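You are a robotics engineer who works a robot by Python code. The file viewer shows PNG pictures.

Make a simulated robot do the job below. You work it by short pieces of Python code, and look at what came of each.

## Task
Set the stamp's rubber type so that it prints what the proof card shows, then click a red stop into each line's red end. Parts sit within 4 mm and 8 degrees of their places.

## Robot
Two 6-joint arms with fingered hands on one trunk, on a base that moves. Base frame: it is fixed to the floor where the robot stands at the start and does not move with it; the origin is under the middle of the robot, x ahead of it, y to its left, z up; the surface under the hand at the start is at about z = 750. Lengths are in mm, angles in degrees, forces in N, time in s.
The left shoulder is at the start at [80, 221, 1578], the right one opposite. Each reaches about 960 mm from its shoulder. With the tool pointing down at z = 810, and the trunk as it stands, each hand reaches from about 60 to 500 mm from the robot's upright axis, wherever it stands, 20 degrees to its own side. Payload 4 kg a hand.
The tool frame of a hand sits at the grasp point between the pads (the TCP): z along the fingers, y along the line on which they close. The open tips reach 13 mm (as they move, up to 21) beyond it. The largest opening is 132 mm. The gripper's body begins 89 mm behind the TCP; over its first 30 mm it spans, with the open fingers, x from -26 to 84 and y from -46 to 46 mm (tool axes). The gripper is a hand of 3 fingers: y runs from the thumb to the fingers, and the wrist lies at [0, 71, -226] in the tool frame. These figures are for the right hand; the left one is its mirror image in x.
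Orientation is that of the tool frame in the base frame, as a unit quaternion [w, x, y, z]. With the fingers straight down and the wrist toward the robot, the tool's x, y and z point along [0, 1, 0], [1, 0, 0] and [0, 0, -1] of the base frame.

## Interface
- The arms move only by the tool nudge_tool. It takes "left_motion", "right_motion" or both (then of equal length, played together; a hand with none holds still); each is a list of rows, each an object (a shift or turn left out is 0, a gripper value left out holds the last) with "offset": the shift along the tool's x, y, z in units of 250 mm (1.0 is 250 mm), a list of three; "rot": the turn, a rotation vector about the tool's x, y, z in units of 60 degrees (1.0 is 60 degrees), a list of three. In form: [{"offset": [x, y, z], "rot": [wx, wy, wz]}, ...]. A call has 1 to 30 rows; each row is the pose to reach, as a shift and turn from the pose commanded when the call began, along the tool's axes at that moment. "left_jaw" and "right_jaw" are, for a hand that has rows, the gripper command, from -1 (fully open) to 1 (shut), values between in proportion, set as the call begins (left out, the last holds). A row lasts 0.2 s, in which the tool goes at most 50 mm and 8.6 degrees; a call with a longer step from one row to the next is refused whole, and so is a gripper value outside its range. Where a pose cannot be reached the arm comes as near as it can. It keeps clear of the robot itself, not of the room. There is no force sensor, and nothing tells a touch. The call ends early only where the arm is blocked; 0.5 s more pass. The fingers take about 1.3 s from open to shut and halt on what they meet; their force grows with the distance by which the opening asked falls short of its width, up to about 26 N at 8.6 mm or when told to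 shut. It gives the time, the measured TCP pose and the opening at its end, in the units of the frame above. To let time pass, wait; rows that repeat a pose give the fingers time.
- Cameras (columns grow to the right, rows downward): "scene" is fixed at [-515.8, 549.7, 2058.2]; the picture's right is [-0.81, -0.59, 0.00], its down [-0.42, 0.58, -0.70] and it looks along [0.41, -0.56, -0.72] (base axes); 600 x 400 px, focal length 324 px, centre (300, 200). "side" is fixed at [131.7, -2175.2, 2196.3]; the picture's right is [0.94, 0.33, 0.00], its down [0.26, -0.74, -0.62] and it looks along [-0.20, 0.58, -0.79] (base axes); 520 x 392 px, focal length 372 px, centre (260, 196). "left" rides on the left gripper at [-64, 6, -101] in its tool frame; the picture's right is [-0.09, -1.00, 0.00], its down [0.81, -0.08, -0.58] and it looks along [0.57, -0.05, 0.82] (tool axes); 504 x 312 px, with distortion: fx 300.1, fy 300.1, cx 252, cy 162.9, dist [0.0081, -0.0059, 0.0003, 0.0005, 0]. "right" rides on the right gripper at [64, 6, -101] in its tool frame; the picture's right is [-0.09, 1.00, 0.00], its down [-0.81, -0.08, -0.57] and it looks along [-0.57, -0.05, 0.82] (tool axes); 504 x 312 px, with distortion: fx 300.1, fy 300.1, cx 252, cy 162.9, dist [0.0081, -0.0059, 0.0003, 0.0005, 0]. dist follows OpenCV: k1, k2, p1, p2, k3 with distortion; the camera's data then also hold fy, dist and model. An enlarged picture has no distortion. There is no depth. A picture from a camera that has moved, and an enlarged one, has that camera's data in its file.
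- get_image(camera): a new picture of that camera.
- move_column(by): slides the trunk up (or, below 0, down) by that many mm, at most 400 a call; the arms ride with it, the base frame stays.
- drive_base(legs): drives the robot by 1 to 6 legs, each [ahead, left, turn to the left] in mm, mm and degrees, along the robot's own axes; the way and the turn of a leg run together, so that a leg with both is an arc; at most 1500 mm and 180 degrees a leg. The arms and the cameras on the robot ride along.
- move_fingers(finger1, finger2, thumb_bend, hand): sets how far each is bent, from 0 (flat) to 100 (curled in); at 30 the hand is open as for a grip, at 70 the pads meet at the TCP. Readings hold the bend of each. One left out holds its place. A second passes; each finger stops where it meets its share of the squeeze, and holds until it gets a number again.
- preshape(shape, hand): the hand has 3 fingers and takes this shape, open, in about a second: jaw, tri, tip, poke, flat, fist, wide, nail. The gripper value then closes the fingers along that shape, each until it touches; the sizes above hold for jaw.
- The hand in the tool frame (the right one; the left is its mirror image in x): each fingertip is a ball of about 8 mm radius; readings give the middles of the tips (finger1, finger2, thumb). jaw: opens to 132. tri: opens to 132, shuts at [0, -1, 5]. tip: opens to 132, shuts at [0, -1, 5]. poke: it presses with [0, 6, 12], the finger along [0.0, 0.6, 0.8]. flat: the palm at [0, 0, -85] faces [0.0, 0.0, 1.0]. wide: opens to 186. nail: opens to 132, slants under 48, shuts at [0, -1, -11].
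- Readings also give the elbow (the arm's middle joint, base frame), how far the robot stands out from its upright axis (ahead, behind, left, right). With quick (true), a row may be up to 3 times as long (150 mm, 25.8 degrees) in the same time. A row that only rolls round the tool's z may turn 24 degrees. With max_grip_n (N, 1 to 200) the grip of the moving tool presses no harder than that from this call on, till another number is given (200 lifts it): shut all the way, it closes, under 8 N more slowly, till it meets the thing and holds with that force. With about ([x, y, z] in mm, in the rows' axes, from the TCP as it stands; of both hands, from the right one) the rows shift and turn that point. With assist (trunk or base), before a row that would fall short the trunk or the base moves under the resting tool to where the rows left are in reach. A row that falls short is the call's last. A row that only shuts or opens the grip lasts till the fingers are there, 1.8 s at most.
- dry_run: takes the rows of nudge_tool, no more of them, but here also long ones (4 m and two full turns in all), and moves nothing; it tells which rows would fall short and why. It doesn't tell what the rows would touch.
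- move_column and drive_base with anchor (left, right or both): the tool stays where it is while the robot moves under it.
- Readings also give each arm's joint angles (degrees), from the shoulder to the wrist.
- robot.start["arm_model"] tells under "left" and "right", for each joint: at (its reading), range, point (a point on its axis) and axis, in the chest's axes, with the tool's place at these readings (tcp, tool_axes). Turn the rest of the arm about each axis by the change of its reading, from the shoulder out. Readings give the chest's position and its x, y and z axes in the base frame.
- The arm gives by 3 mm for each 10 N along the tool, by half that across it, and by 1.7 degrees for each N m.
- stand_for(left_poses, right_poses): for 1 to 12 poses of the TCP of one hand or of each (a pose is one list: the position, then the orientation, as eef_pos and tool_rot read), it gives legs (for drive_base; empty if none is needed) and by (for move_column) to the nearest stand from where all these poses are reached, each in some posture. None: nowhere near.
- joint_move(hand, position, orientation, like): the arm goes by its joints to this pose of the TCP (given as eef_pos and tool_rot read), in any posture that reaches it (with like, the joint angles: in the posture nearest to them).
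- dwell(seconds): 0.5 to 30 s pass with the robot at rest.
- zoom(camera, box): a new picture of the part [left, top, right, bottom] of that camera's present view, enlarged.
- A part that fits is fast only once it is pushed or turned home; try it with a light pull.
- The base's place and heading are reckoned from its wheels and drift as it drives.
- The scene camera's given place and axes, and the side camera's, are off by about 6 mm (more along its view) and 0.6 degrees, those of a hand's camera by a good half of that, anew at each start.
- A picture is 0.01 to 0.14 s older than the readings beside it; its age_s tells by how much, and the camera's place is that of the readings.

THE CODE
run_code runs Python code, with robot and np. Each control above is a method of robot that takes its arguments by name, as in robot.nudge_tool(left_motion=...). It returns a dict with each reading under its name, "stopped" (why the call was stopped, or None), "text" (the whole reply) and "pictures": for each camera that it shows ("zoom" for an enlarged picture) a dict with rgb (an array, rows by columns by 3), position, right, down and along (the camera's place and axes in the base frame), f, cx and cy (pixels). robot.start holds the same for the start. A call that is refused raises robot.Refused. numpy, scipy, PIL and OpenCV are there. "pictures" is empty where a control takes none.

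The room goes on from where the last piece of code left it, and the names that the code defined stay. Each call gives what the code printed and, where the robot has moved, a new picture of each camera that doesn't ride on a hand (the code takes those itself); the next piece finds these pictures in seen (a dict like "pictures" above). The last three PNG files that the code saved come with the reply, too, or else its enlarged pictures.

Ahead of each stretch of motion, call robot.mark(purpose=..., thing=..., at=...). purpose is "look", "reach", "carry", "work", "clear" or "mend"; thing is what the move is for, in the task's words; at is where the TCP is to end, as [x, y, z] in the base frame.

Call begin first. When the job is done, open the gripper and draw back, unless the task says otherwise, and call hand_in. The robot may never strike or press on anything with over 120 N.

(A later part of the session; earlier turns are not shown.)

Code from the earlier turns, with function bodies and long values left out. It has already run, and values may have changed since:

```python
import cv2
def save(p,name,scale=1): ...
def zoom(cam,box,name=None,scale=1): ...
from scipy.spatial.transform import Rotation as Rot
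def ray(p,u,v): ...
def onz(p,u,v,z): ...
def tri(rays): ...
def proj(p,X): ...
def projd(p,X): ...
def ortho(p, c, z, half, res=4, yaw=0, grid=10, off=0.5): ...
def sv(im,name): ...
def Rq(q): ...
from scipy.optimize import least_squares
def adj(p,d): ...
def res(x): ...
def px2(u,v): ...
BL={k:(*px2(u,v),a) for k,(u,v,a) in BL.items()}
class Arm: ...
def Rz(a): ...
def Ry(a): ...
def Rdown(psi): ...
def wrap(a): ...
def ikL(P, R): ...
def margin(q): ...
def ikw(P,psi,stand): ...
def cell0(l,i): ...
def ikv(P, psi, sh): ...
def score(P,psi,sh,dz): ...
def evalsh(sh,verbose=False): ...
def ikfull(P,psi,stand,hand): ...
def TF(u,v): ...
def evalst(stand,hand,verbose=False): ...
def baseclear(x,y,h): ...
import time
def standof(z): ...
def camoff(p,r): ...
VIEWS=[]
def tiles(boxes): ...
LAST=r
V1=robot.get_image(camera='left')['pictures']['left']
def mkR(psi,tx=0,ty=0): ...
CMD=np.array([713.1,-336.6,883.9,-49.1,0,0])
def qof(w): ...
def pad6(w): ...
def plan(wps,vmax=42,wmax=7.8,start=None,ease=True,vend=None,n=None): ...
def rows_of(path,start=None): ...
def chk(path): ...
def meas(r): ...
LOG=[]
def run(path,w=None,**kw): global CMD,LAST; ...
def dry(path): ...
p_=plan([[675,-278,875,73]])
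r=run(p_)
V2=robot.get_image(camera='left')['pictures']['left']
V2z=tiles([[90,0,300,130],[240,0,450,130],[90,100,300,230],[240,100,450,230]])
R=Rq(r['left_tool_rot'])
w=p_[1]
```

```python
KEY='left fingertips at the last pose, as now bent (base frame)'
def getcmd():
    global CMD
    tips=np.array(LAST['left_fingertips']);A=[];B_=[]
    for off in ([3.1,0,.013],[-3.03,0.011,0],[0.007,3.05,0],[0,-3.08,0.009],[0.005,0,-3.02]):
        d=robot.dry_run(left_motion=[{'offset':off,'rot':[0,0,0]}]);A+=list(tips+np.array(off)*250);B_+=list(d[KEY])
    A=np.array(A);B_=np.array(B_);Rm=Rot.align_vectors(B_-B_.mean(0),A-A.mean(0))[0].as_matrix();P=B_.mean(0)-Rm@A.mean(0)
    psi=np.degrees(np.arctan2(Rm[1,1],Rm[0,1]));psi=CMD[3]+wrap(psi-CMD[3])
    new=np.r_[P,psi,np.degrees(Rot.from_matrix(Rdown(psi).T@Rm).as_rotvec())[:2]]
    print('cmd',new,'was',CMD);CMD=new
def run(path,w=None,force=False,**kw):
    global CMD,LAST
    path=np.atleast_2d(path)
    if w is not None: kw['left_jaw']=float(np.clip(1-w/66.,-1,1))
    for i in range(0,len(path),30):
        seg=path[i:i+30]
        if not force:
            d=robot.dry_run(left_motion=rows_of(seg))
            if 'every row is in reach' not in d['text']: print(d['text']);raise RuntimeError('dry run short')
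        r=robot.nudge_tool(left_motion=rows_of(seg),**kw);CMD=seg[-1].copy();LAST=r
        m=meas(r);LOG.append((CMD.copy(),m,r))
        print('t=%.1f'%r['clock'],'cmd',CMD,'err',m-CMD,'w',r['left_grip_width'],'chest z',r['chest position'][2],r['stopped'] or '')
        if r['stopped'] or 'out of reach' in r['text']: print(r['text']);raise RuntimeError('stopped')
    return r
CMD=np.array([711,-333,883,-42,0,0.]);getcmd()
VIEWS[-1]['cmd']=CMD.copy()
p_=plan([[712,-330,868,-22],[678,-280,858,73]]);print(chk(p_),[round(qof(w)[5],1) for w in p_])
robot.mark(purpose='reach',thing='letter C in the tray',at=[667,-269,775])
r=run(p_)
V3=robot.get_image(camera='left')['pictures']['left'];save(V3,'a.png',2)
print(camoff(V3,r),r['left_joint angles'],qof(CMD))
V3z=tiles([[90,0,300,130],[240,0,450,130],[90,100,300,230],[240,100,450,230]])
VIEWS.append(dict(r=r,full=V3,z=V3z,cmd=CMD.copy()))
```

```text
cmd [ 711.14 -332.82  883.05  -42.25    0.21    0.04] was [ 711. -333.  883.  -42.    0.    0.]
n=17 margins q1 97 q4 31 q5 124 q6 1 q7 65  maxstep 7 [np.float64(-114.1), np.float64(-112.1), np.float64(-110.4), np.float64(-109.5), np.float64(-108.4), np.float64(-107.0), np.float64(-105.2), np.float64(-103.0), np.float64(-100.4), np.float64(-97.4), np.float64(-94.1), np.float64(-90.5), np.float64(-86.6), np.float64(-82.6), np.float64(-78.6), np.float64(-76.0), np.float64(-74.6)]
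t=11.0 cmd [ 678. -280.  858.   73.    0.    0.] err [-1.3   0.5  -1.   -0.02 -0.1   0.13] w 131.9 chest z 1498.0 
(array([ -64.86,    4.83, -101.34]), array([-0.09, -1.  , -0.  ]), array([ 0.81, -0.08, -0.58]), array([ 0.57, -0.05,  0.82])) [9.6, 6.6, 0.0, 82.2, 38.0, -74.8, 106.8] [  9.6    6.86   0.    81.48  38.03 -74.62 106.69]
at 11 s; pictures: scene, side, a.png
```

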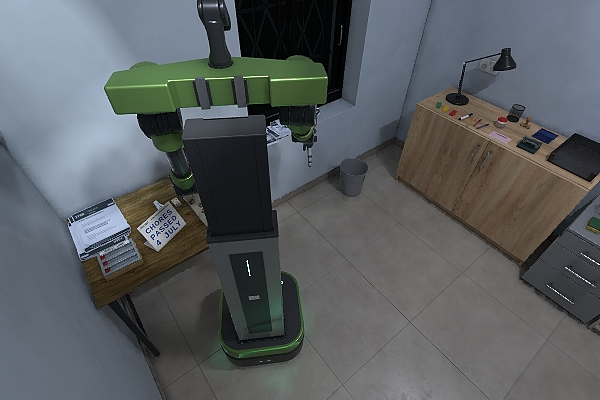

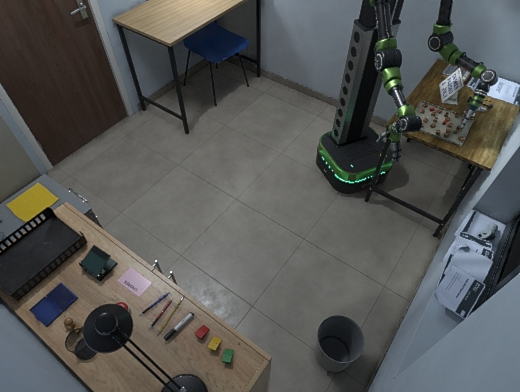

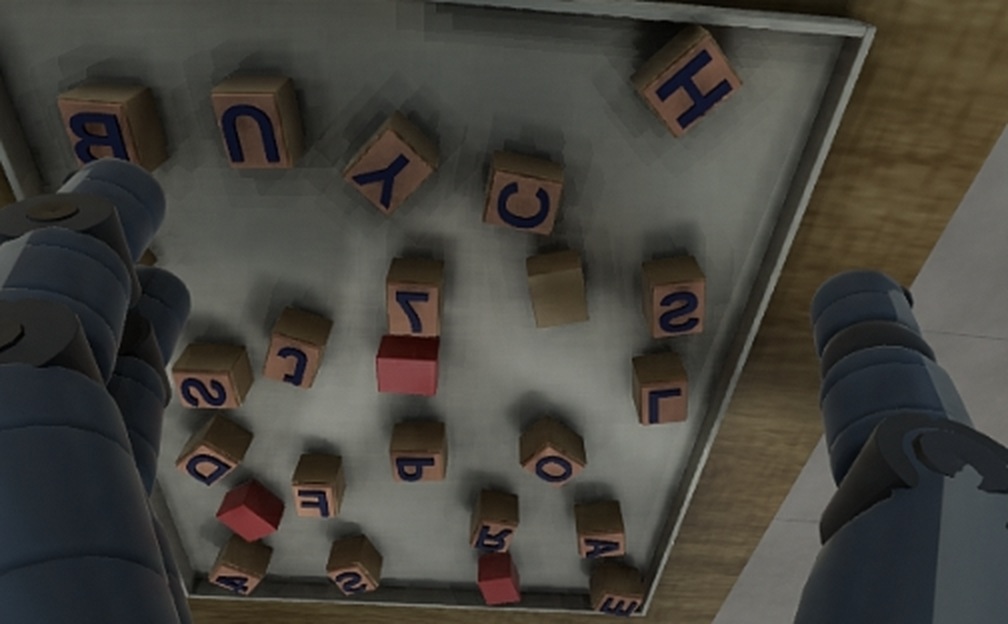

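```python
from scipy.ndimage import map_coordinates, gaussian_filter
from scipy.spatial import ConvexHull
RC0=np.array([[-0.0933,-0.9956,0],[0.8140,-0.0763,-0.5758],[0.5733,-0.0537,0.8176]]).T
U_,_,V_=np.linalg.svd(RC0);RC0=U_@V_;PC0=np.array([-64.4,6.0,-101.2])
EXT=np.zeros(6)
def rv(v): return Rot.from_rotvec(np.radians(v)).as_matrix()
def tcp_est(r,p):
    # mean of the pose reading and of the pose implied by the picture's camera data
    R1=Rq(np.array(r['left_tool_rot'])/np.linalg.norm(r['left_tool_rot']));P1=np.array(r['left_eef_pos'])
    A=np.array([p['right'],p['down'],p['along']]).T@RC0.T;U,_,V=np.linalg.svd(A);R2=U@V
    Rm=Rot.from_matrix([R1,R2]).mean().as_matrix();P2=p['position']-Rm@PC0
    return (P1+P2)/2,Rm
def campose(P,R,ext=None):
    e=EXT if ext is None else ext
    return P+R@(PC0+e[3:]),R@rv(e[:3])@RC0
def withpose(p,P,R,ext=None):
    c,A=campose(P,R,ext);q=dict(p);q['position']=c;q['right'],q['down'],q['along']=A.T;return q
def feat(p):
    if 'c2' not in p:
        im=gaussian_filter(p['rgb'].astype(float),(0.7,0.7,0));s_=im.sum(2)+12
        p['c2']=(im[...,0]-im[...,2])/s_;p['c1']=(im[...,0]-im[...,1])/s_;p['lum']=s_/3;p['im']=im
    return p
DIM=dict(w=19.5,l=24.,h=18.,pw=18.,pl=22.5,ph=1.5,rw=19.5,rl=24.,rh=18.)
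def boxes(k,D=None):
    D=D or DIM
    if k[0]=='r': return [(D['rl']/2,D['rw']/2,0,D['rh'])]
    b=[(D['l']/2,D['w']/2,0,D['h'])]
    return b if k=='_' else b+[(D['pl']/2,D['pw']/2,D['h'],D['h']+D['ph'])]
CORN=np.array([[a,b,c] for a in (-1,1) for b in (-1,1) for c in (0,1)],float)
EDG=[(i,j) for i in range(8) for j in range(i+1,8) if np.sum(CORN[i]!=CORN[j])==1]
def local(b,u): return np.stack([u[...,0]*b[0],u[...,1]*b[1],b[2]+u[...,2]*(b[3]-b[2])],-1)
def hull(uv): return cv2.convexHull(uv.astype(np.float32))
def sil_samples(p,k,P,R,step=1.5,others=(),marg=2.0):
    # points on the block's outline: (box no, unit coords, pixel, outward normal)
    bs=boxes(k);H=[hull(projd(p,local(b,CORN)@R.T+P)) for b in bs];out=[];cl=R.T@(p['position']-P)
    for bi,b in enumerate(bs):
        Cn=local(b,CORN);ctr=projd(p,Cn.mean(0)@R.T+P)
        for i,j in EDG:
            ax=int(np.argmax(CORN[i]!=CORN[j]));vis=[]
            for a in range(3):
                if a==ax: continue
                sg=CORN[i][a] if a<2 else CORN[i][a]*2-1
                vis.append((cl[a]-Cn[i][a])*sg>0)
            if vis[0]==vis[1]: continue
            Ln=np.linalg.norm(Cn[i]-Cn[j])
            if Ln<2*marg+1: continue
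            t=np.arange(marg,Ln-marg+.01,step)/Ln;Uu=CORN[i]+t[:,None]*(CORN[j]-CORN[i]);uv=projd(p,local(b,Uu)@R.T+P)
            e=projd(p,Cn[[i,j]]@R.T+P);d=e[1]-e[0];d/=np.linalg.norm(d);n=np.array([-d[1],d[0]])
            if n@(e[0]-ctr)<0:n=-n
            for u_,x in zip(Uu,uv):
                if any(cv2.pointPolygonTest(h,(float(x[0]),float(x[1])),True)>0.3 for hi,h in enumerate(H) if hi!=bi): continue
                if any(cv2.pointPolygonTest(h,(float(x[0]),float(x[1])),True)>-4 for h in others): continue
                out.append((bi,u_,x,n))
    return out
def find_edges(p,sm,rng,red=False):
    feat(p);Hh,Ww=p['c2'].shape;res=[];s_=np.arange(-rng-4,rng+4.01,.5)
    for bi,u_,x,n in sm:
        Q=x+s_[:,None]*n-0.5
        if Q.min()<1 or Q[:,0].max()>Ww-2 or Q[:,1].max()>Hh-2: continue
        v=map_coordinates(p['c2'],[Q[:,1],Q[:,0]],order=1)
        lo=0.22 if red else 0.09
        vc=np.clip(v,-0.02,2*lo);cs=np.r_[0,np.cumsum(vc)];m=8
        idx=np.arange(m,len(v)-m);a=(cs[idx]-cs[idx-m])/m;b=(cs[idx+m+1]-cs[idx+1])/m
        sc_=(a-b)*(1-0.25*np.abs(s_[idx])/rng);i=int(np.argmax(sc_))
        if a[i]<lo*1.1 or b[i]>lo*0.75: continue
        i0=idx[i]
        # sub-pixel: where the colour is half way between inside and outside
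        col=np.stack([map_coordinates(p['im'][...,c],[Q[i0-m:i0+m+1,1],Q[i0-m:i0+m+1,0]],order=1) for c in range(3)],-1)
        dd=col[:,0]-col[:,2];ci=dd[:3].mean();co=dd[-3:].mean()
        if ci-co<3: continue
        fr=np.clip((dd-co)/(ci-co),0,1);e=s_[i0-m]-.25+fr.sum()*.5
        res.append((bi,u_,x+e*n,n))
    return res
def draw(p,items,pts=(),scale=2,gain=1.5):
    im=cv2.resize(np.clip(p['rgb']*float(gain),0,255).astype(np.uint8),None,fx=scale,fy=scale,interpolation=cv2.INTER_CUBIC)
    for k,P,R in items:
        for b in boxes(k)[:1]:
            uv=projd(p,local(b,CORN)@R.T+P)*scale-.5
            if np.abs(uv).max()>5000: continue
            for i,j in EDG: cv2.line(im,tuple((uv[i]*16).astype(int)),tuple((uv[j]*16).astype(int)),(0,255,0),1,cv2.LINE_AA,4)
    for x in pts: cv2.circle(im,tuple(((np.array(x)*scale-.5)*16).astype(int)),20,(255,255,0),-1,cv2.LINE_AA,4)
    return im
for v in VIEWS: v['P'],v['R']=tcp_est(v['r'],v['full']);v['d']=np.zeros(6);print(v['P'],v.get('cmd'))
# letter centres picked in the overview, to shift the first guesses into the present frame
pk={'C':(523,206),'H':(692,87),'Y':(383,180),'U':(250,135),'S1':(678,311),'P':(416,468),'O':(553,468),'S2':(203,392),'A':(601,548),'4':(231,583)}
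q3=withpose(V3,VIEWS[3]['P'],VIEWS[3]['R'])
for k,(u,v) in pk.items(): print(k,onz(q3,u/2,v/2,774)[:2]-BL[k][:2])
q1=withpose(V1,VIEWS[1]['P'],VIEWS[1]['R'])
for k,a in {'C':(716,133),'H':(560,65),'Y':(735,243),'U':(735,326)}.items(): print(k,tri([ray(q1,a[0]/2,a[1]/2),ray(q3,pk[k][0]/2,pk[k][1]/2)]))
```

```text
[ 713.41 -337.48  963.15] None
[ 712.91 -336.61  883.69] None
[ 711.47 -334.21  881.25] [ 711.14 -332.82  883.05  -42.25    0.21    0.04]
[ 676.75 -280.11  857.07] [ 678. -280.  858.   73.    0.    0.]
C [ -8.4  -13.77]
H [ -8.64 -14.09]
Y [ -6.37 -13.68]
U [ -5.74 -14.4 ]
S1 [ -8.61 -13.43]
P [ -6.73 -11.05]
O [ -6.64 -10.49]
S2 [ -5.09 -11.82]
A [-9.12 -9.69]
4 [-3.87 -6.37]
C (array([ 659.36, -283.2 ,  773.68]), [0.8, 0.8])
H (array([ 684.94, -338.44,  772.07]), [0.0, 0.0])
Y (array([ 677.43, -241.06,  774.14]), [0.9, 0.9])
U (array([ 698.92, -204.9 ,  772.49]), [0.8, 0.8])
at 11 s; pictures: none, as the robot has not moved
```

```python
BP={k:np.array([x-7,y-12.5,a]) for k,(x,y,a) in BL.items()}
for k,(u,v) in pk.items(): BP[k][:2]=onz(q3,u/2,v/2,773.5)[:2]
Z0=752.5
def vpose(v,d=None):
    d=v['d'] if d is None else d;return v['P']+d[3:],rv(d[:3])@v['R']
def bpose(k,b=None,z=None):
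    b=BP[k] if b is None else b;return np.array([b[0],b[1],Z0 if z is None else z]),Rz(b[2])
def finger_hulls(q,P,R,r):
    Hs=[]
    sph=np.array([[np.cos(a)*np.cos(b),np.sin(a)*np.cos(b),np.sin(b)] for a in np.arange(0,6.28,.52) for b in (-1.1,-.55,0,.55,1.1)])
    for t in r['left_fingertips']:
        t=np.array(t);up=t+[0,0.25*np.sign(t[1])*45*(1 if abs(t[1])<40 else -0.3),-45]
        Hs.append(hull(projd(q,np.r_[t+sph*9,up+sph*11]@R.T+P)))
    return Hs
def collect(v,keys,rngmm,step=2):
    P,R=vpose(v);obs=[]
    for p in v['z']:
        q=withpose(feat(p),P,R);Hh,Ww=p['rgb'].shape[:2]
        present=v.get('present',list(BP))
        HH={k:hull(projd(q,local((12,9.75,0,20),CORN)@bpose(k)[1].T+bpose(k)[0])) for k in present}
        FH=finger_hulls(q,P,R,v['r'])
        for k in keys:
            if k not in present: continue
            Pb,Rb=bpose(k);c=projd(q,Pb+[0,0,10]);dist=(Pb-q['position'])@q['along']
            if dist<20 or not(-40<c[0]<Ww+40 and -40<c[1]<Hh+40): continue
            sm=sil_samples(q,k,Pb,Rb,step,[h for kk,h in HH.items() if kk!=k]+FH)
            e=find_edges(q,sm,max(2,rngmm*p['f']/dist),k[0]=='r')
            if len(e)>4: obs.append(dict(v=v,p=p,k=k,bi=np.array([x[0] for x in e]),u=np.array([x[1] for x in e]),x=np.array([x[2] for x in e]),n=np.array([x[3] for x in e]),sc=dist/p['f']))
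    return obs
def oresid(o,P,R,Pb,Rb,ext=None,D=None):
    bs=np.array(boxes(o['k'],D))[o['bi']];u=o['u']
    X=np.stack([u[:,0]*bs[:,0],u[:,1]*bs[:,1],bs[:,2]+u[:,2]*(bs[:,3]-bs[:,2])],-1)@Rb.T+Pb
    c,A=campose(P,R,ext);Y=(X-c)@A;p=o['p']
    uv=np.stack([p['cx']+p['f']*Y[:,0]/Y[:,2],p['cy']+p['f']*Y[:,1]/Y[:,2]],-1)
    return ((uv-o['x'])*o['n']).sum(1)*o['sc']
from scipy.sparse import lil_matrix
def BA(rngmm,views,freecal=True):
    global EXT,Z0
    obs=[o for v in views for o in collect(v,list(BP),rngmm)]
    ks=sorted({o['k'] for o in obs});dk=list(DIM);nv=len(views);vi={id(v):i for i,v in enumerate(views)}
    x0=np.r_[EXT,Z0,[DIM[d] for d in dk],np.ravel([v['d'] for v in views]),np.ravel([BP[k] for k in ks])];a=7+len(dk);b=a+6*nv
    def f(x):
        D=dict(zip(dk,x[7:a]));vp=[vpose(v,x[a+6*i:a+6*i+6]) for i,v in enumerate(views)];bp={k:bpose(k,x[b+3*i:b+3*i+3],x[6]) for i,k in enumerate(ks)}
        r_=np.concatenate([oresid(o,*vp[vi[id(o['v'])]],*bp[o['k']],x[:6],D) for o in obs])/0.12
        r_=np.sign(r_)*np.sqrt(np.log1p(r_**2))*0.5
        pr=np.r_[x[:3]/(.4 if freecal else .02),x[3:6]/(3 if freecal else .05),(x[7:a]-x0[7:a])/1.,(x[a:b].reshape(-1,6)/[.08,.08,.08,.5,.5,.5]).ravel(),(x[b:]-x0[b:])/10]
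        return np.r_[r_,pr]
    s_=least_squares(f,x0,max_nfev=12,x_scale='jac');x=s_.x
    EXT=x[:6];Z0=x[6];DIM.update(zip(dk,x[7:a]))
    for i,v in enumerate(views): v['d']=x[a+6*i:a+6*i+6]
    for i,k in enumerate(ks): BP[k]=x[b+3*i:b+3*i+3]
    rr=np.concatenate([oresid(o,*vpose(o['v']),*bpose(o['k'])) for o in obs])
    sd=np.sqrt(np.diag(np.linalg.inv(s_.jac.T@s_.jac)))
    print(len(rr),'med',round(np.median(np.abs(rr)),3),'EXT',EXT,'sd',sd[:7],'Z0',round(Z0,2),{k:round(float(v),2) for k,v in DIM.items()})
    return obs
t0=time.time()
for g_ in (4,2.5,1.2,0.7): obs=BA(g_,VIEWS)
print(time.time()-t0,[v['d'] for v in VIEWS])
def show(v,i,obs,name,scale=2):
    p=v['z'][i];q=withpose(p,*vpose(v))
    sv(draw(q,[(k,*bpose(k)) for k in v.get('present',BP)],[x for o in obs if o['p'] is p for x in o['x']],scale),name)
show(VIEWS[3],1,obs,'a.png');show(VIEWS[3],2,obs,'b.png');show(VIEWS[1],1,obs,'c.png')
```

```text
1859 med 0.105 EXT [ 0.24  0.11 -0.11 -0.27  0.47  0.44] sd [0.07 0.08 0.37 0.6  0.58 3.   3.34] Z0 754.21 {'w': 19.52, 'l': 23.67, 'h': 17.49, 'pw': 18.24, 'pl': 22.29, 'ph': 1.42, 'rw': 19.67, 'rl': 22.92, 'rh': 16.68}
1675 med 0.062 EXT [ 0.19  0.16 -0.03 -0.49  0.13 -0.06] sd [0.06 0.07 0.37 0.59 0.57 3.   3.33] Z0 755.33 {'w': 19.5, 'l': 23.59, 'h': 17.12, 'pw': 17.87, 'pl': 22.0, 'ph': 1.78, 'rw': 20.04, 'rl': 22.96, 'rh': 16.23}
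1709 med 0.06 EXT [ 0.18  0.16 -0.   -0.44  0.03 -0.07] sd [0.06 0.07 0.37 0.59 0.57 3.   3.33] Z0 755.63 {'w': 19.49, 'l': 23.57, 'h': 17.03, 'pw': 17.8, 'pl': 21.93, 'ph': 1.84, 'rw': 20.15, 'rl': 22.76, 'rh': 16.45}
1692 med 0.062 EXT [ 0.19  0.16  0.01 -0.44  0.01 -0.07] sd [0.06 0.07 0.37 0.59 0.57 3.   3.33] Z0 755.73 {'w': 19.49, 'l': 23.57, 'h': 16.96, 'pw': 17.67, 'pl': 21.81, 'ph': 1.98, 'rw': 20.25, 'rl': 22.65, 'rh': 16.54}
30.215551137924194 [array([-0.04,  0.05,  0.02, -0.07,  0.32, -0.  ]), array([ 0.04, -0.02, -0.01, -0.21, -0.08,  0.14]), array([ 0.  , -0.01, -0.05,  0.3 , -0.24, -0.1 ]), array([ 0.01,  0.01,  0.04, -0.02, -0.01, -0.04])]
at 11 s; pictures: a.png, b.png, c.png
```

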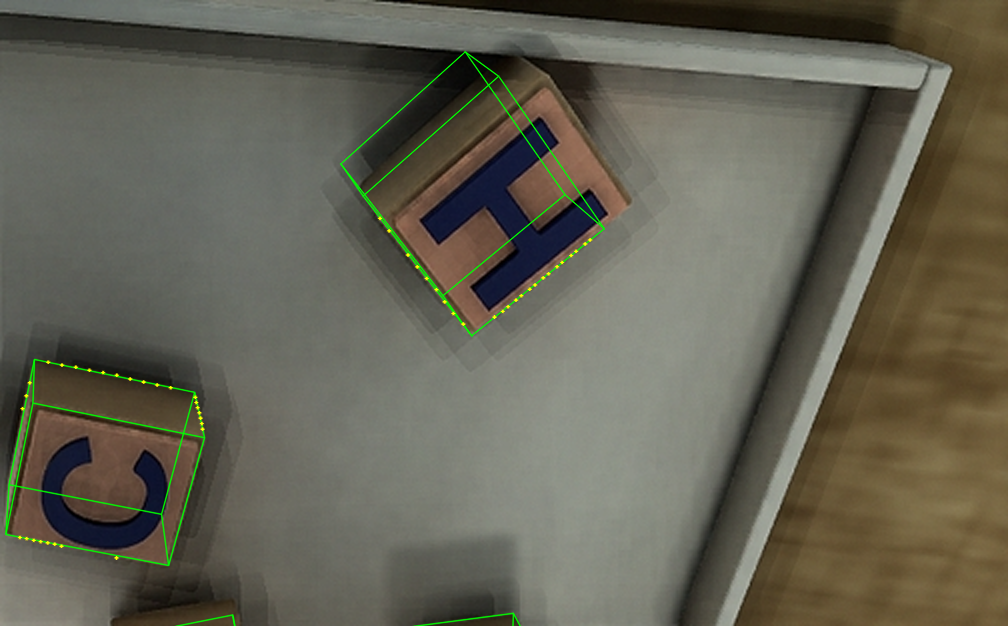

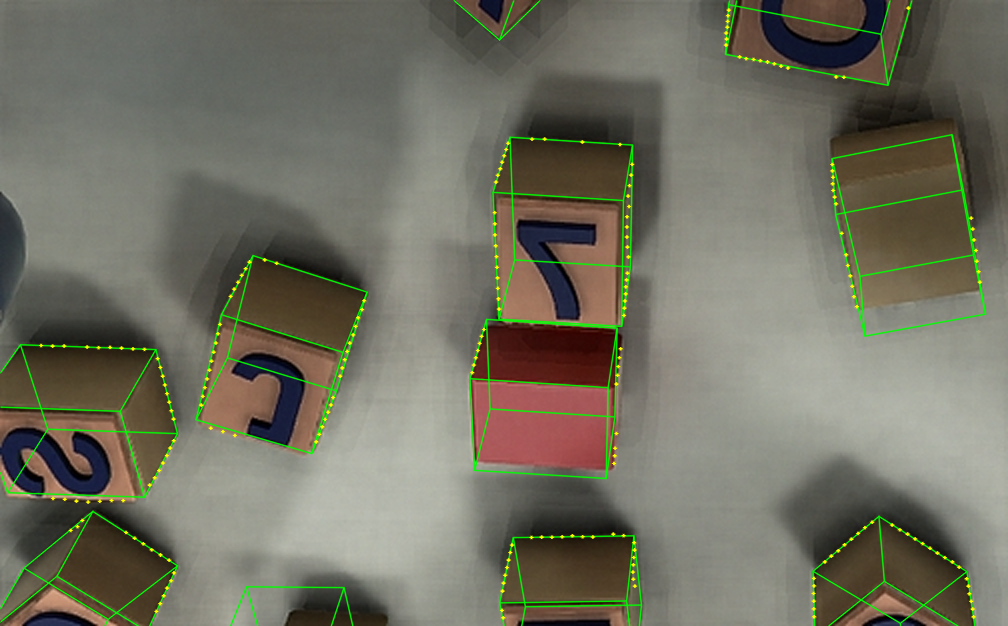

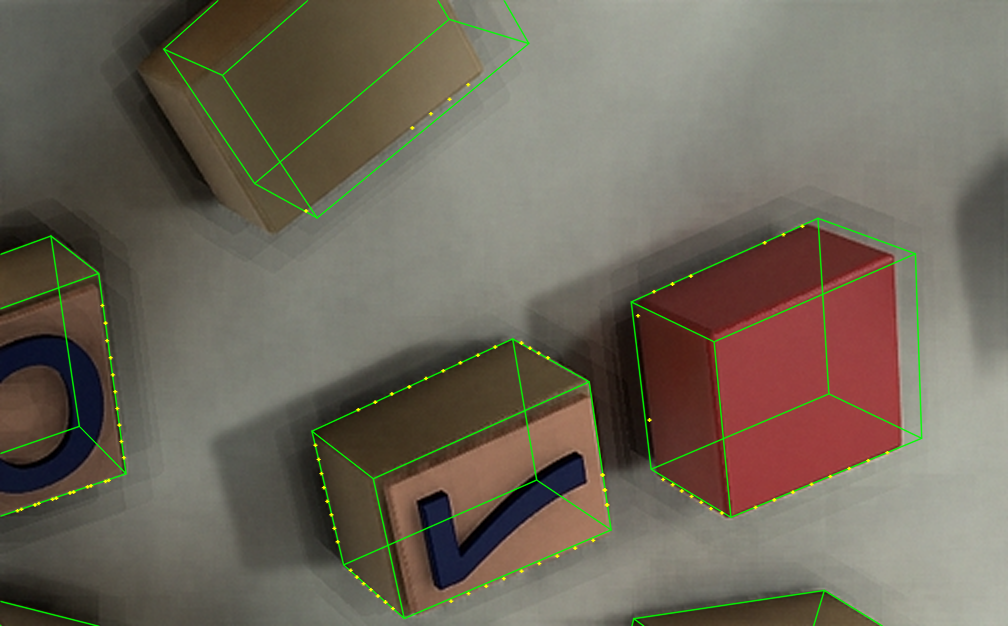

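```python
def gn(f,x0,s=0.15,it=6,eps=1e-3,prior=None):
    x=np.array(x0,float)
    for _ in range(it):
        r_=f(x);J=np.stack([(f(x+eps*e)-r_)/eps for e in np.eye(len(x))],1);w=1/(1+(r_/s)**2)
        Hm=J.T@(J*w[:,None])/s**2;g_=J.T@(w*r_)/s**2
        pr=np.ones(len(x))*10 if prior is None else np.array(prior,float)
        Hm+=np.diag(1/pr**2);g_+=(x-x0)/pr**2;x=x-np.linalg.solve(Hm,g_)
    return x,f(x),np.sqrt(np.diag(np.linalg.inv(Hm)))
def fitblock(k,views,ranges=(5,3,1.5,.7)):
    for g_ in ranges:
        ob=[o for v in views for o in collect(v,[k],g_)]
        if not ob: return 0,None,[]
        vp=[vpose(o['v']) for o in ob]
        x,r_,sd=gn(lambda x:np.concatenate([oresid(o,*p,*bpose(k,x)) for o,p in zip(ob,vp)]),BP[k],s=max(.15,g_/4))
        BP[k]=x
    return int((np.abs(r_)<.3).sum()),sd,ob
DIM.update(rw=19.5,rl=23.6,rh=17.)
BP['H'][2]=-56
for k,(u,v) in {'_':(558,297),'r1':(407,372),'r2':(252,516),'r3':(500,586)}.items(): BP[k][:2]=onz(q3,u/2,v/2,771.5)[:2]
for k,(u,v) in {'L':(661,404),'J':(291,366),'D':(205,470),'F':(313,503),'R':(493,540),'S3':(350,580),'E2':(620,605)}.items(): BP[k][:2]=onz(q3,u/2,v/2,773.5)[:2]
for k in BP:
    b0=BP[k].copy();res_=[]
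    for da in (0,90):
        BP[k]=b0+[0,0,da];n,sd,_=fitblock(k,VIEWS);res_.append((n,BP[k].copy()))
    BP[k]=res_[0][1];print(k,res_,'<<<<' if res_[1][0]>res_[0][0] else '')
q3=withpose(V3,*vpose(VIEWS[3]))
sv(np.clip(ortho(q3,(563,-218),775,(175,150),res=3.2,grid=20)*1.4,0,255).astype(np.uint8),'a.png')
```

```text
U [(136, array([ 699.01, -206.  ,  168.34])), (73, array([ 701.38, -204.44,  258.85]))] 
Y [(275, array([ 677.74, -243.01,  121.82])), (69, array([ 677.59, -245.25,  198.6 ]))] 
C [(246, array([ 658.94, -283.26, -113.46])), (147, array([ 661.59, -282.18,  -23.51]))] 
H [(154, array([ 684.4 , -338.63,  -58.54])), (90, array([ 681.7 , -337.92,   32.08]))] 
E1 [(5, array([ 657.42, -128.49,  -83.32])), (6, array([ 657.67, -130.54,    7.58]))] <<<<
_ [(85, array([ 617.38, -289.09,   -0.5 ])), (44, array([ 616.71, -291.02,   90.97]))] 
S1 [(30, array([ 605.86, -331.82,   -2.9 ])), (24, array([ 608.09, -329.84,   87.18]))] 
L [(27, array([ 559.75, -324.18,  176.66])), (14, array([ 558.19, -322.56,  261.15]))] 
J [(147, array([ 611.61, -181.5 ,  145.59])), (50, array([ 611.69, -182.02,  222.76]))] 
S2 [(99, array([ 605.16, -141.38,   75.71])), (37, array([ 605.28, -141.75,  177.17]))] 
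D [(51, array([ 563.63, -120.33,  -60.74])), (31, array([ 562.99, -123.02,   29.42]))] 
P [(18, array([ 543.07, -212.1 ,   75.71])), (14, array([ 541.49, -211.39,  176.36]))] 
O [(60, array([ 530.54, -273.24,   38.42])), (19, array([ 530.48, -272.37,  138.79]))] 
R [(0, array([ 484.26, -234.43,  160.  ])), (0, array([ 484.26, -234.43,  250.  ]))] 
A [(0, array([ 466.8 , -286.89,  -93.  ])), (0, array([ 466.8 , -286.89,   -3.  ]))] 
4 [(0, array([475.69, -87.76,  42.  ])), (0, array([475.69, -87.76, 132.  ]))] 
S3 [(0, array([ 465.39, -151.68,    8.  ])), (0, array([ 465.39, -151.68,   98.  ]))] 
E2 [(0, array([ 412.05, -291.36, -115.  ])), (0, array([ 412.05, -291.36,  -25.  ]))] 
r1 [(41, array([ 594.86, -223.62,   73.32])), (14, array([ 595.17, -224.18,  176.47]))] 
r2 [(0, array([ 524.12, -122.09,   18.  ])), (0, array([ 524.12, -122.09,  108.  ]))] 
r3 [(0, array([ 440.47, -228.75,    3.  ])), (0, array([ 440.47, -228.75,   93.  ]))] 
B [(111, array([ 706.11, -159.58,  -14.62])), (53, array([ 706.25, -157.58,   64.44]))] 
7 [(222, array([ 625.71, -235.58,  -15.95])), (144, array([ 627.09, -238.13,   74.02]))] 
F [(11, array([ 530.31, -158.38,  -16.17])), (11, array([ 531.69, -160.9 ,   73.77]))]
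at 11 s; pictures: a.png
```

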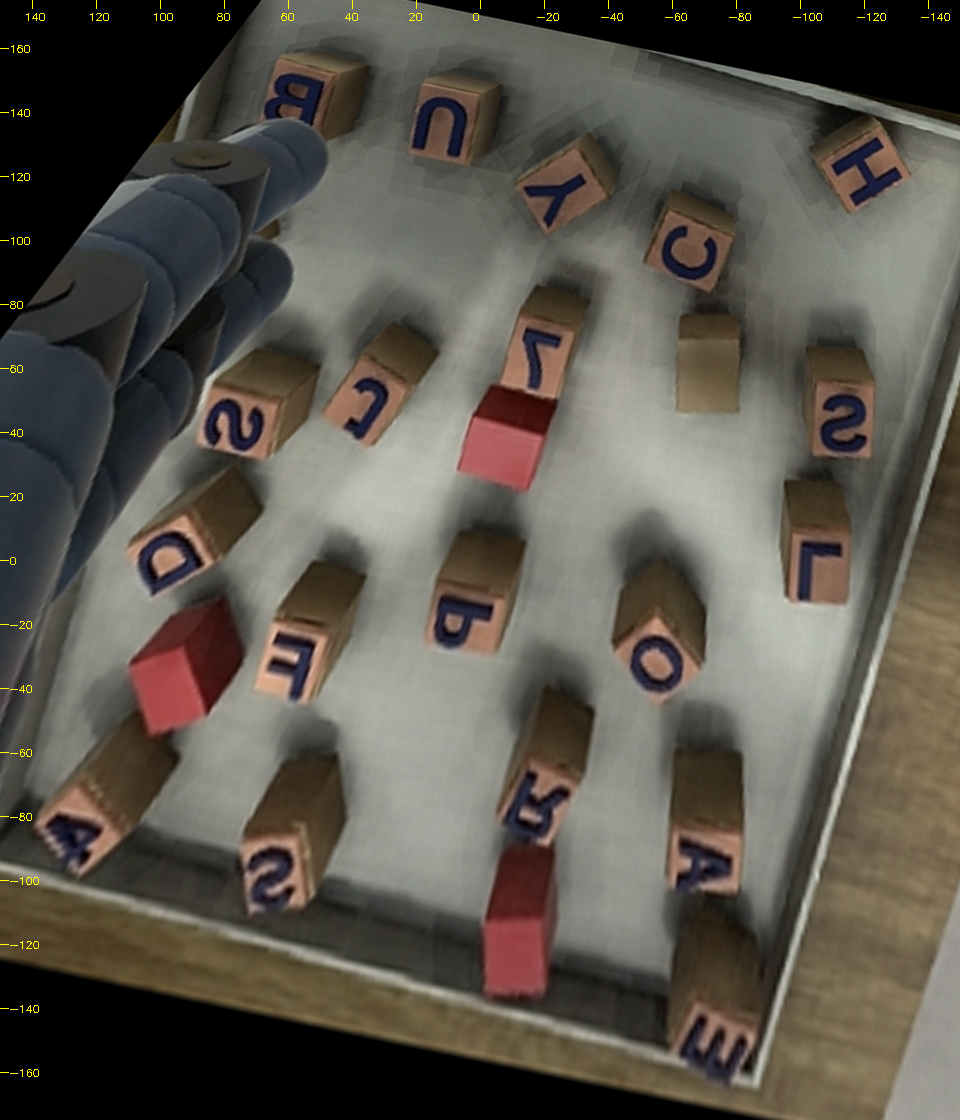

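```python
VIEWS[3]['z']+=tiles([[80,205,250,311],[200,205,370,311],[220,60,370,170]])
for k in BP:
    n,sd,_=fitblock(k,VIEWS,(3,1.5,.7));print(k,n,BP[k],sd)
for g_ in (1.5,0.7): obs=BA(g_,VIEWS)
show(VIEWS[3],4,obs,'a.png');show(VIEWS[3],5,obs,'b.png');show(VIEWS[3],6,obs,'c.png')
```

```text
U 136 [ 699.01 -206.    168.34] [0.02 0.03 0.15]
Y 289 [ 677.75 -243.02  121.86] [0.01 0.02 0.13]
C 280 [ 658.94 -283.26 -113.5 ] [0.02 0.02 0.12]
H 154 [ 684.42 -338.62  -58.46] [0.02 0.02 0.17]
E1 5 [ 657.42 -128.49  -83.36] [9.93 1.15 2.05]
_ 108 [ 617.36 -289.07   -0.48] [0.04 0.02 0.15]
S1 55 [ 605.87 -331.79   -3.04] [0.06 0.03 0.23]
L 36 [ 559.85 -324.16  176.65] [0.08 0.04 0.26]
J 147 [ 611.61 -181.5   145.59] [0.02 0.03 0.16]
S2 99 [ 605.16 -141.38   75.7 ] [0.02 0.04 0.19]
D 70 [ 563.64 -120.37  -60.71] [0.04 0.05 0.19]
P 73 [ 543.25 -212.74   79.82] [0.04 0.04 0.27]
O 98 [ 530.69 -273.26   38.39] [0.04 0.02 0.31]
R 36 [ 485.87 -235.78  152.46] [0.13 0.06 0.26]
A 40 [ 468.51 -288.16  -94.28] [0.1  0.04 0.29]
4 31 [477.11 -91.51  41.19] [0.09 0.09 0.39]
S3 38 [ 463.78 -152.7     7.16] [0.09 0.05 0.45]
E2 11 [ 410.73 -291.   -117.56] [0.27 0.09 0.99]
r1 40 [ 594.85 -223.62   73.32] [0.04 0.04 0.31]
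r2 15 [ 519.6  -118.48   19.02] [0.09 0.09 0.93]
r3 21 [ 434.97 -228.26    1.53] [0.42 0.09 0.95]
B 110 [ 706.11 -159.58  -14.63] [0.02 0.04 0.18]
7 234 [ 625.71 -235.57  -15.98] [0.02 0.02 0.14]
F 58 [ 530.39 -158.39  -15.98] [0.05 0.04 0.23]
2424 med 0.07 EXT [ 0.19  0.17  0.02 -0.51  0.01 -0.09] sd [0.06 0.06 0.33 0.54 0.54 3.   3.28] Z0 755.69 {'w': 19.52, 'l': 23.57, 'h': 16.97, 'pw': 17.67, 'pl': 21.75, 'ph': 2.05, 'rw': 18.49, 'rl': 23.42, 'rh': 15.84}
2394 med 0.067 EXT [ 0.18  0.19  0.01 -0.52 -0.03 -0.08] sd [0.06 0.06 0.33 0.54 0.54 3.   3.28] Z0 755.94 {'w': 19.51, 'l': 23.55, 'h': 16.91, 'pw': 17.64, 'pl': 21.73, 'ph': 2.06, 'rw': 18.51, 'rl': 23.56, 'rh': 15.37}
at 11 s; pictures: a.png, b.png, c.png
```

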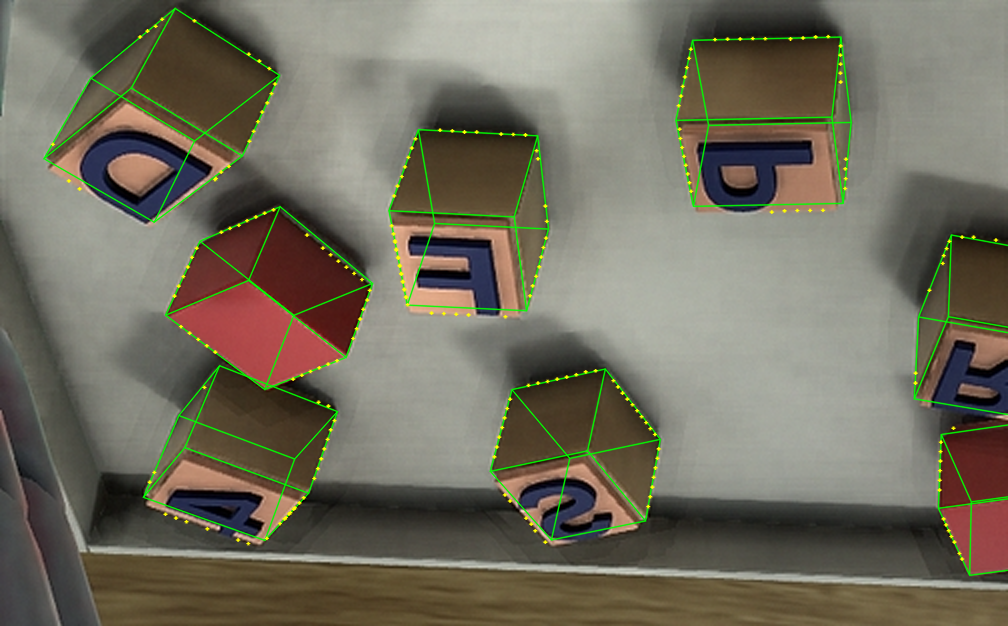

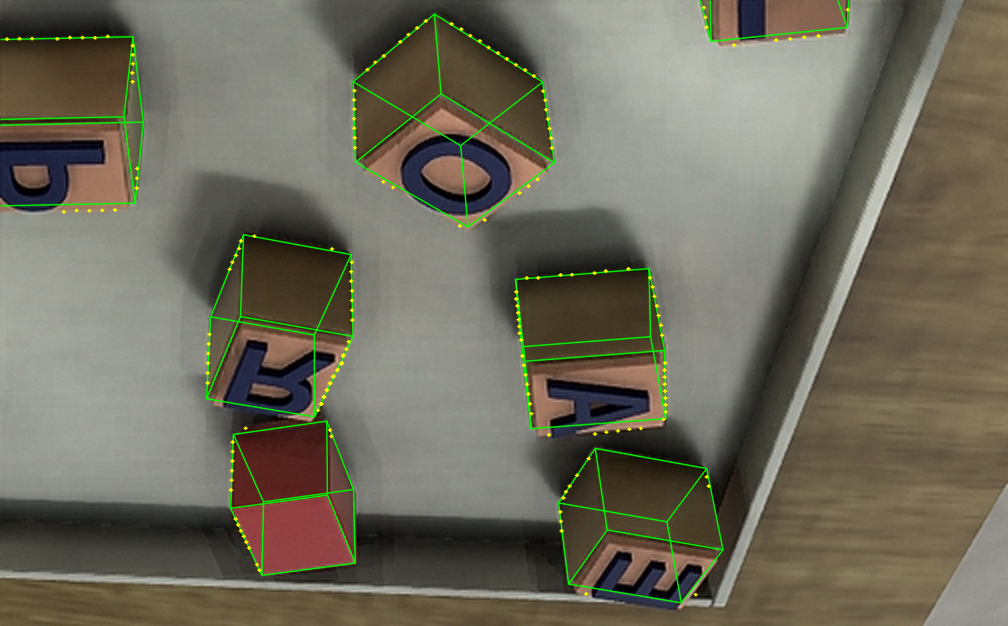

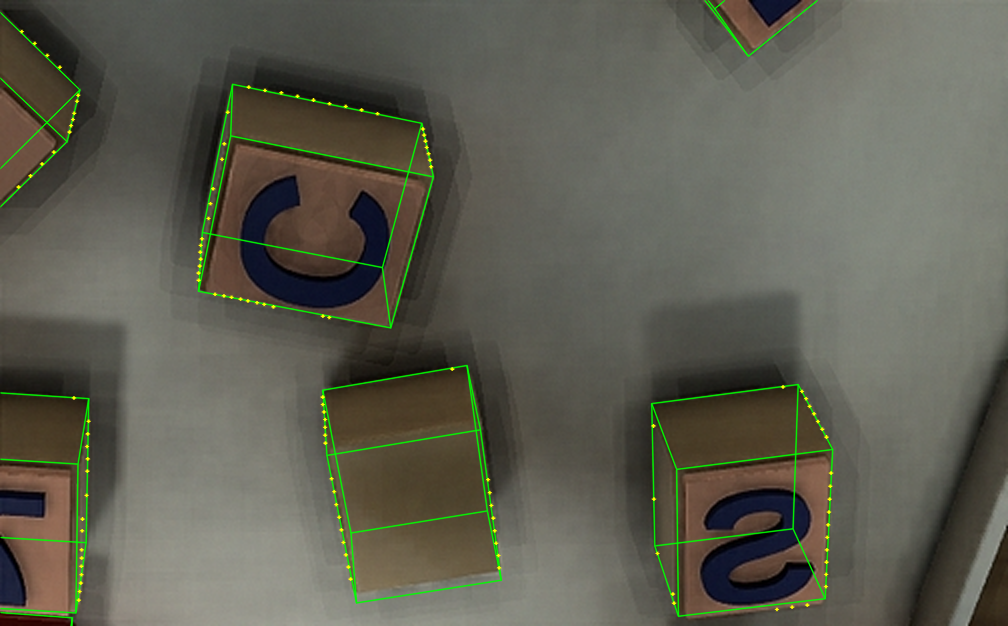

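```python
DIM['bh']=15.8
def boxes(k,D=None):
    D=D or DIM
    if k[0]=='r': return [(D['rl']/2,D['rw']/2,0,D['rh'])]
    if k=='_': return [(D['l']/2,D['w']/2,0,D['bh'])]
    return [(D['l']/2,D['w']/2,0,D['h']),(D['pl']/2,D['pw']/2,D['h'],D['h']+D['ph'])]
PRESENT=list(BP)
def look(boxes_):
    full=robot.get_image(camera='left')['pictures']['left']
    v=dict(r=LAST,full=full,z=tiles(boxes_),cmd=CMD.copy(),d=np.zeros(6),present=list(PRESENT))
    v['P'],v['R']=tcp_est(LAST,full);return v
robot.mark(purpose='reach',thing='letter C in the tray',at=[659,-283,775])
p_=plan([[660,-283.5,803,66.5]],vmax=20);print(chk(p_))
r=run(p_,w=32)
print(r['left_fingertips'],r['left_bend'])
v=look([[150,30,360,160],[130,90,380,245],[20,0,250,143],[270,0,504,145]]);VIEWS.append(v)
save(v['full'],'a.png',2);save(v['z'][1],'b.png',2)
zs=zoom('side',[440,80,505,140],'c.png',2)
```

```text
n=5 margins q1 98 q4 67 q5 123 q6 41 q7 67  maxstep 3
t=12.5 cmd [ 660.  -283.5  803.    66.5    0.     0. ] err [-1.7   1.    0.5  -0.04 -0.2   0.16] w 39.4 chest z 1498.0 
[[-12.2, 27.0, 4.3], [12.3, 27.8, 5.5], [0.4, -29.2, 4.4]] [58.0, 58.0, 58.0]
at 13 s; pictures: scene, side, a.png, b.png, c.png
```

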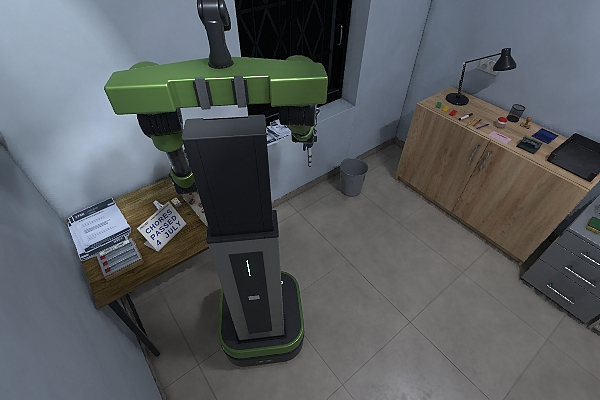

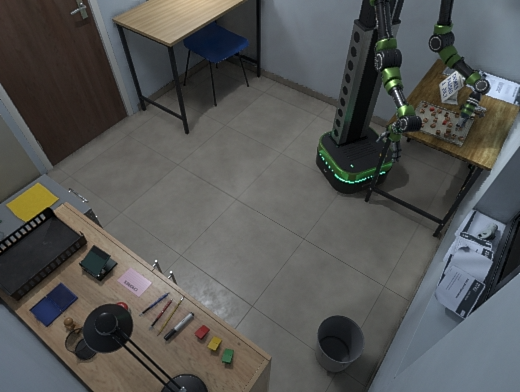

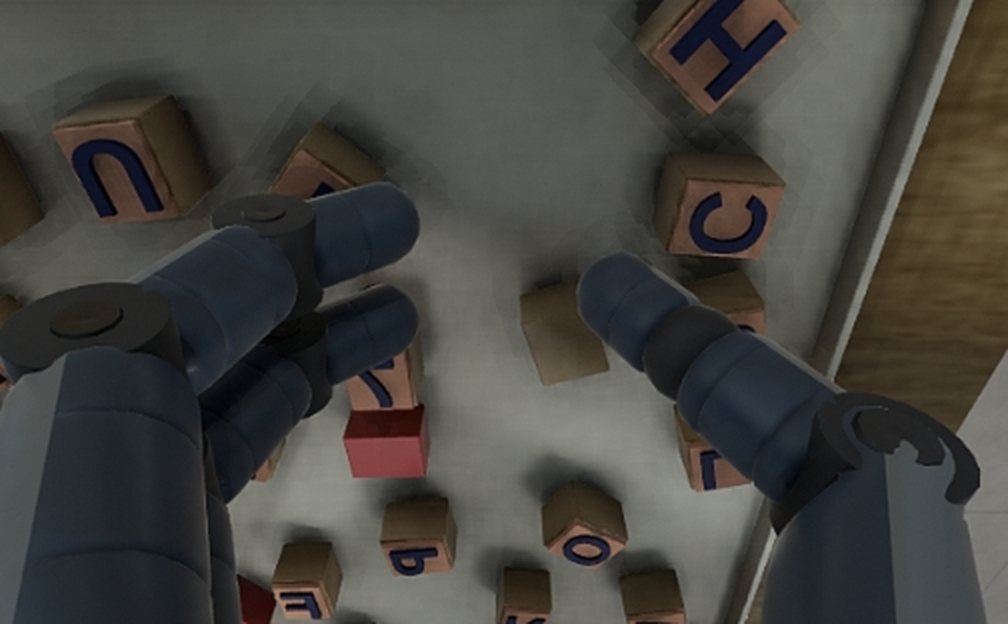

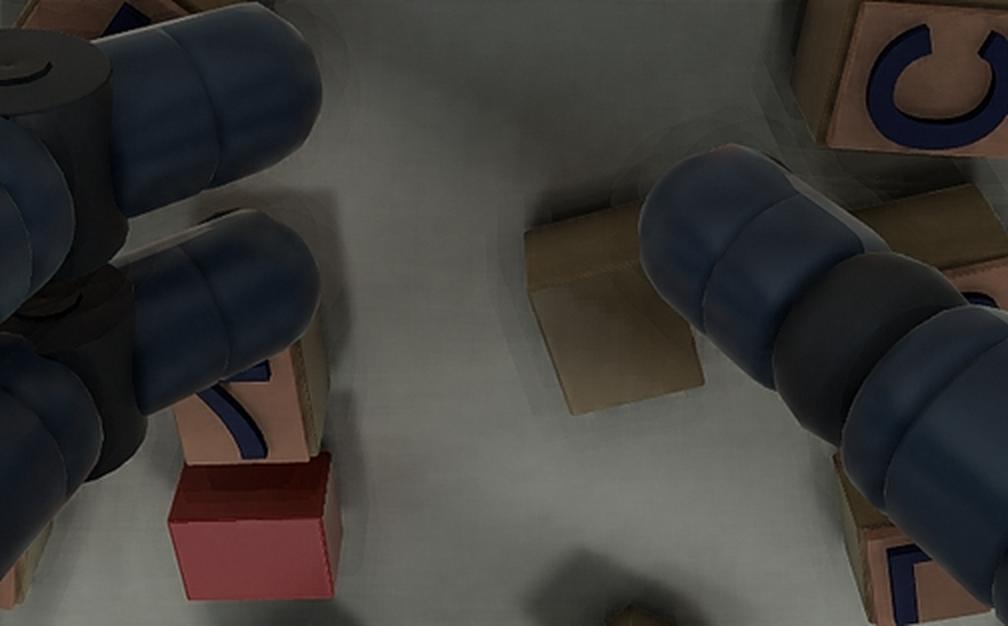

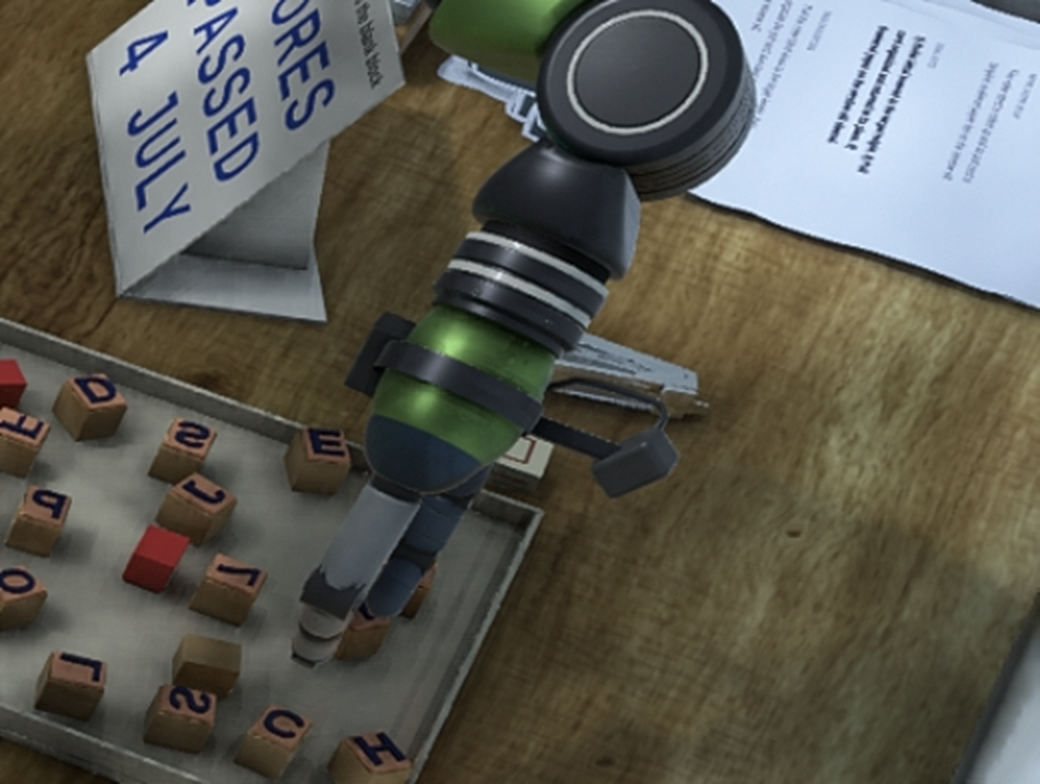

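```python
v['z']+=tiles([[300,0,450,94],[300,60,450,154],[0,30,210,160],[110,190,370,312]])
q=withpose(v['full'],*vpose(v))
sv(draw(q,[(k,*bpose(k)) for k in BP]),'a.png')
print(onz(q,728/2,222/2,776),BP['C'])
print(LOG[-1][2]['text'])
tips=np.array(r['left_fingertips'])@v['R'].T+v['P'];print(tips,projd(q,tips)*2)
```

```text
[ 645.81 -334.56  776.  ] [ 658.94 -283.27 -113.54]
clock: 12.5
left_eef_pos: [658.3, -282.5, 803.5]
left_tool_rot: [-0.001, 0.204, 0.979, 0.002]
left_grip_width: 39.4
left_shape: tip
left_bend: [58.0, 58.0, 58.0]
left_fingertips: [[-12.2, 27.0, 4.3], [12.3, 27.8, 5.5], [0.4, -29.2, 4.4]]
left_joint angles: [7.9, 7.9, 0.0, 71.2, 40.5, -70.4, 96.6]
left_elbow: [437.6, 1.1, 1130.8]
right_eef_pos: [277.5, -693.7, 884.3]
right_tool_rot: [-0.001, 0.937, 0.349, 0.0]
right_grip_width: 131.6
right_shape: jaw
right_bend: [30.0, 30.0, 30.0]
right_fingertips: [[12.4, 73.6, 5.0], [-12.5, 74.0, 4.7], [0.2, -75.2, 3.7]]
right_joint angles: [12.0, 38.7, 0.0, 37.9, -8.5, -115.7, -13.0]
right_elbow: [165.1, -463.7, 1229.1]
left joints allow a turn about the tool's z of: [290.0, -60.0]
trunk travel left (down, up): [-750.0, 90.0]
robot x, y, heading: [149.8, -24.0, -49.1]
stands out: [719.0, 290.0, 343.0, 390.0]
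chest position: [154.2, -29.6, 1498.0]
chest axes: [[0.655, -0.7557, -0.0029], [0.7557, 0.655, 0.0003], [0.0017, -0.0023, 1.0]]
[[ 680.84 -263.37  799.27]
 [ 658.69 -252.87  798.14]
 [ 646.89 -309.89  799.05]] [[367.85 222.44]
 [369.38 322.55]
 [640.72 299.54]]
at 13 s; pictures: a.png
```

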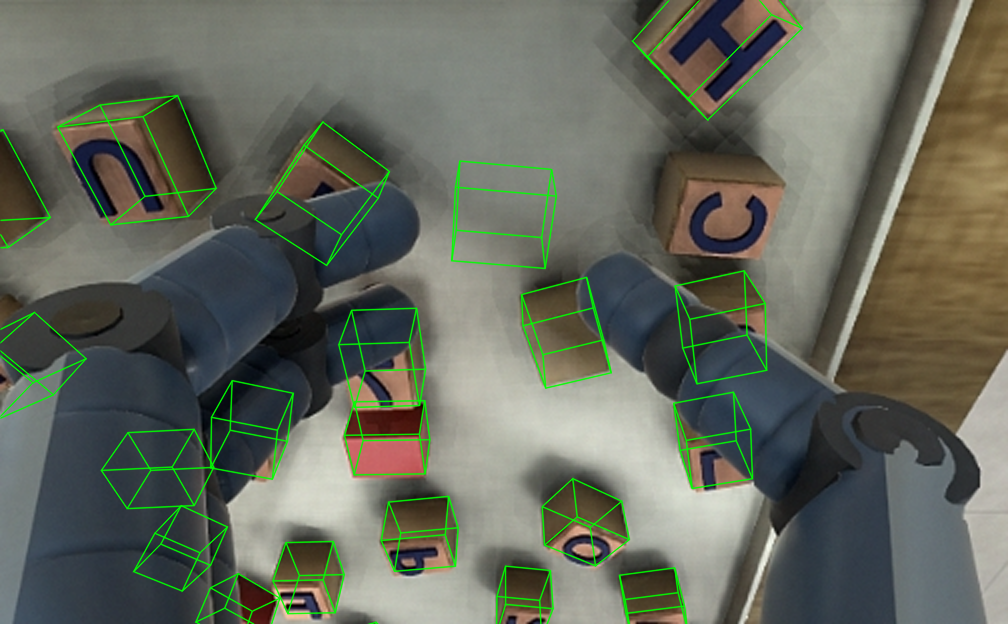

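```python
BP['Cold']=BP['C'].copy();BP['C']=np.array([645.8,-334.6,-113.])
for vv in VIEWS[:4]: vv['present']=[k for k in BP if k!='C']
def finger_hulls(q,P,R,r):
    Hs=[]
    sph=np.array([[np.cos(a)*np.cos(b),np.sin(a)*np.cos(b),np.sin(b)] for a in np.arange(0,6.28,.52) for b in (-1.1,-.55,0,.55,1.1)])
    for t in r['left_fingertips']:
        t=np.array(t);sg=np.sign(t[1]);c=np.clip((74-abs(t[1]))/46,0,1.3)
        j1=t+[0,sg*15*c,-19+7*c];j2=j1+[0,sg*12*c,-24]
        Hs.append(hull(projd(q,np.r_[t+sph*8.5,j1+sph*10]@R.T+P)));Hs.append(hull(projd(q,np.r_[j1+sph*10,j2+sph*12]@R.T+P)))
    return Hs
print(fitblock('C',[v])[:2],BP['C'])
for g_ in (1.5,0.7): obs=BA(g_,VIEWS)
print([vv['d'] for vv in VIEWS],BP['C'])
show(v,5,obs,'a.png')
qt=withpose(v['full'],np.zeros(3),np.eye(3))
def onx(p,u,v_,x):
    o,d=ray(p,u,v_);return o+d*(x-o[0])/d[0]
print('distal joint cap',onx(qt,262/2,213/2,-21),'middle joint cap',onx(qt,85/2,318/2,-23),'thumb knuckle',onx(qt,690/2,350/2,0),onx(qt,885/2,430/2,-11))
qz=withpose(v['z'][1],np.zeros(3),np.eye(3));im=draw(qz,[],gain=2)
for t in r['left_fingertips']:
    c=projd(qz,np.array(t))*2;rad=8*qz['f']*2/np.linalg.norm(np.array(t)-qz['position']);cv2.circle(im,tuple(c.astype(int)),int(rad),(0,255,0),1);cv2.circle(im,tuple(c.astype(int)),2,(0,255,0),1)
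sv(im,'b.png')
```

```text
(132, array([0.03, 0.02, 0.21])) [ 645.28 -334.33 -112.02]
3072 med 0.071 EXT [ 0.17  0.18  0.02 -0.   -0.39 -0.13] sd [0.05 0.05 0.33 0.43 0.44 3.   3.14] Z0 757.39 {'w': 19.41, 'l': 23.43, 'h': 16.85, 'pw': 17.6, 'pl': 21.67, 'ph': 2.02, 'rw': 18.49, 'rl': 23.23, 'rh': 15.43, 'bh': 14.86}
3024 med 0.07 EXT [ 0.16  0.16  0.03  0.14 -0.5  -0.12] sd [0.05 0.05 0.33 0.43 0.44 3.   3.14] Z0 757.77 {'w': 19.39, 'l': 23.38, 'h': 16.74, 'pw': 17.62, 'pl': 21.7, 'ph': 1.99, 'rw': 18.27, 'rl': 23.0, 'rh': 15.86, 'bh': 14.72}
[array([-0.04,  0.06,  0.02, -0.1 ,  0.26, -0.27]), array([ 0.04,  0.  , -0.  , -0.19, -0.06,  0.32]), array([ 0.  , -0.01, -0.04,  0.32, -0.19,  0.07]), array([0.04, 0.04, 0.04, 0.28, 0.14, 0.22]), array([-0.  , -0.02, -0.02, -0.32, -0.14, -0.33])] [ 645.23 -334.18 -112.13]
distal joint cap [-21.    39.27 -14.38] middle joint cap [-23.    47.39 -47.26] thumb knuckle [  0.   -35.18 -13.55] [-11.   -51.08 -43.47]
at 13 s; pictures: a.png, b.png
```

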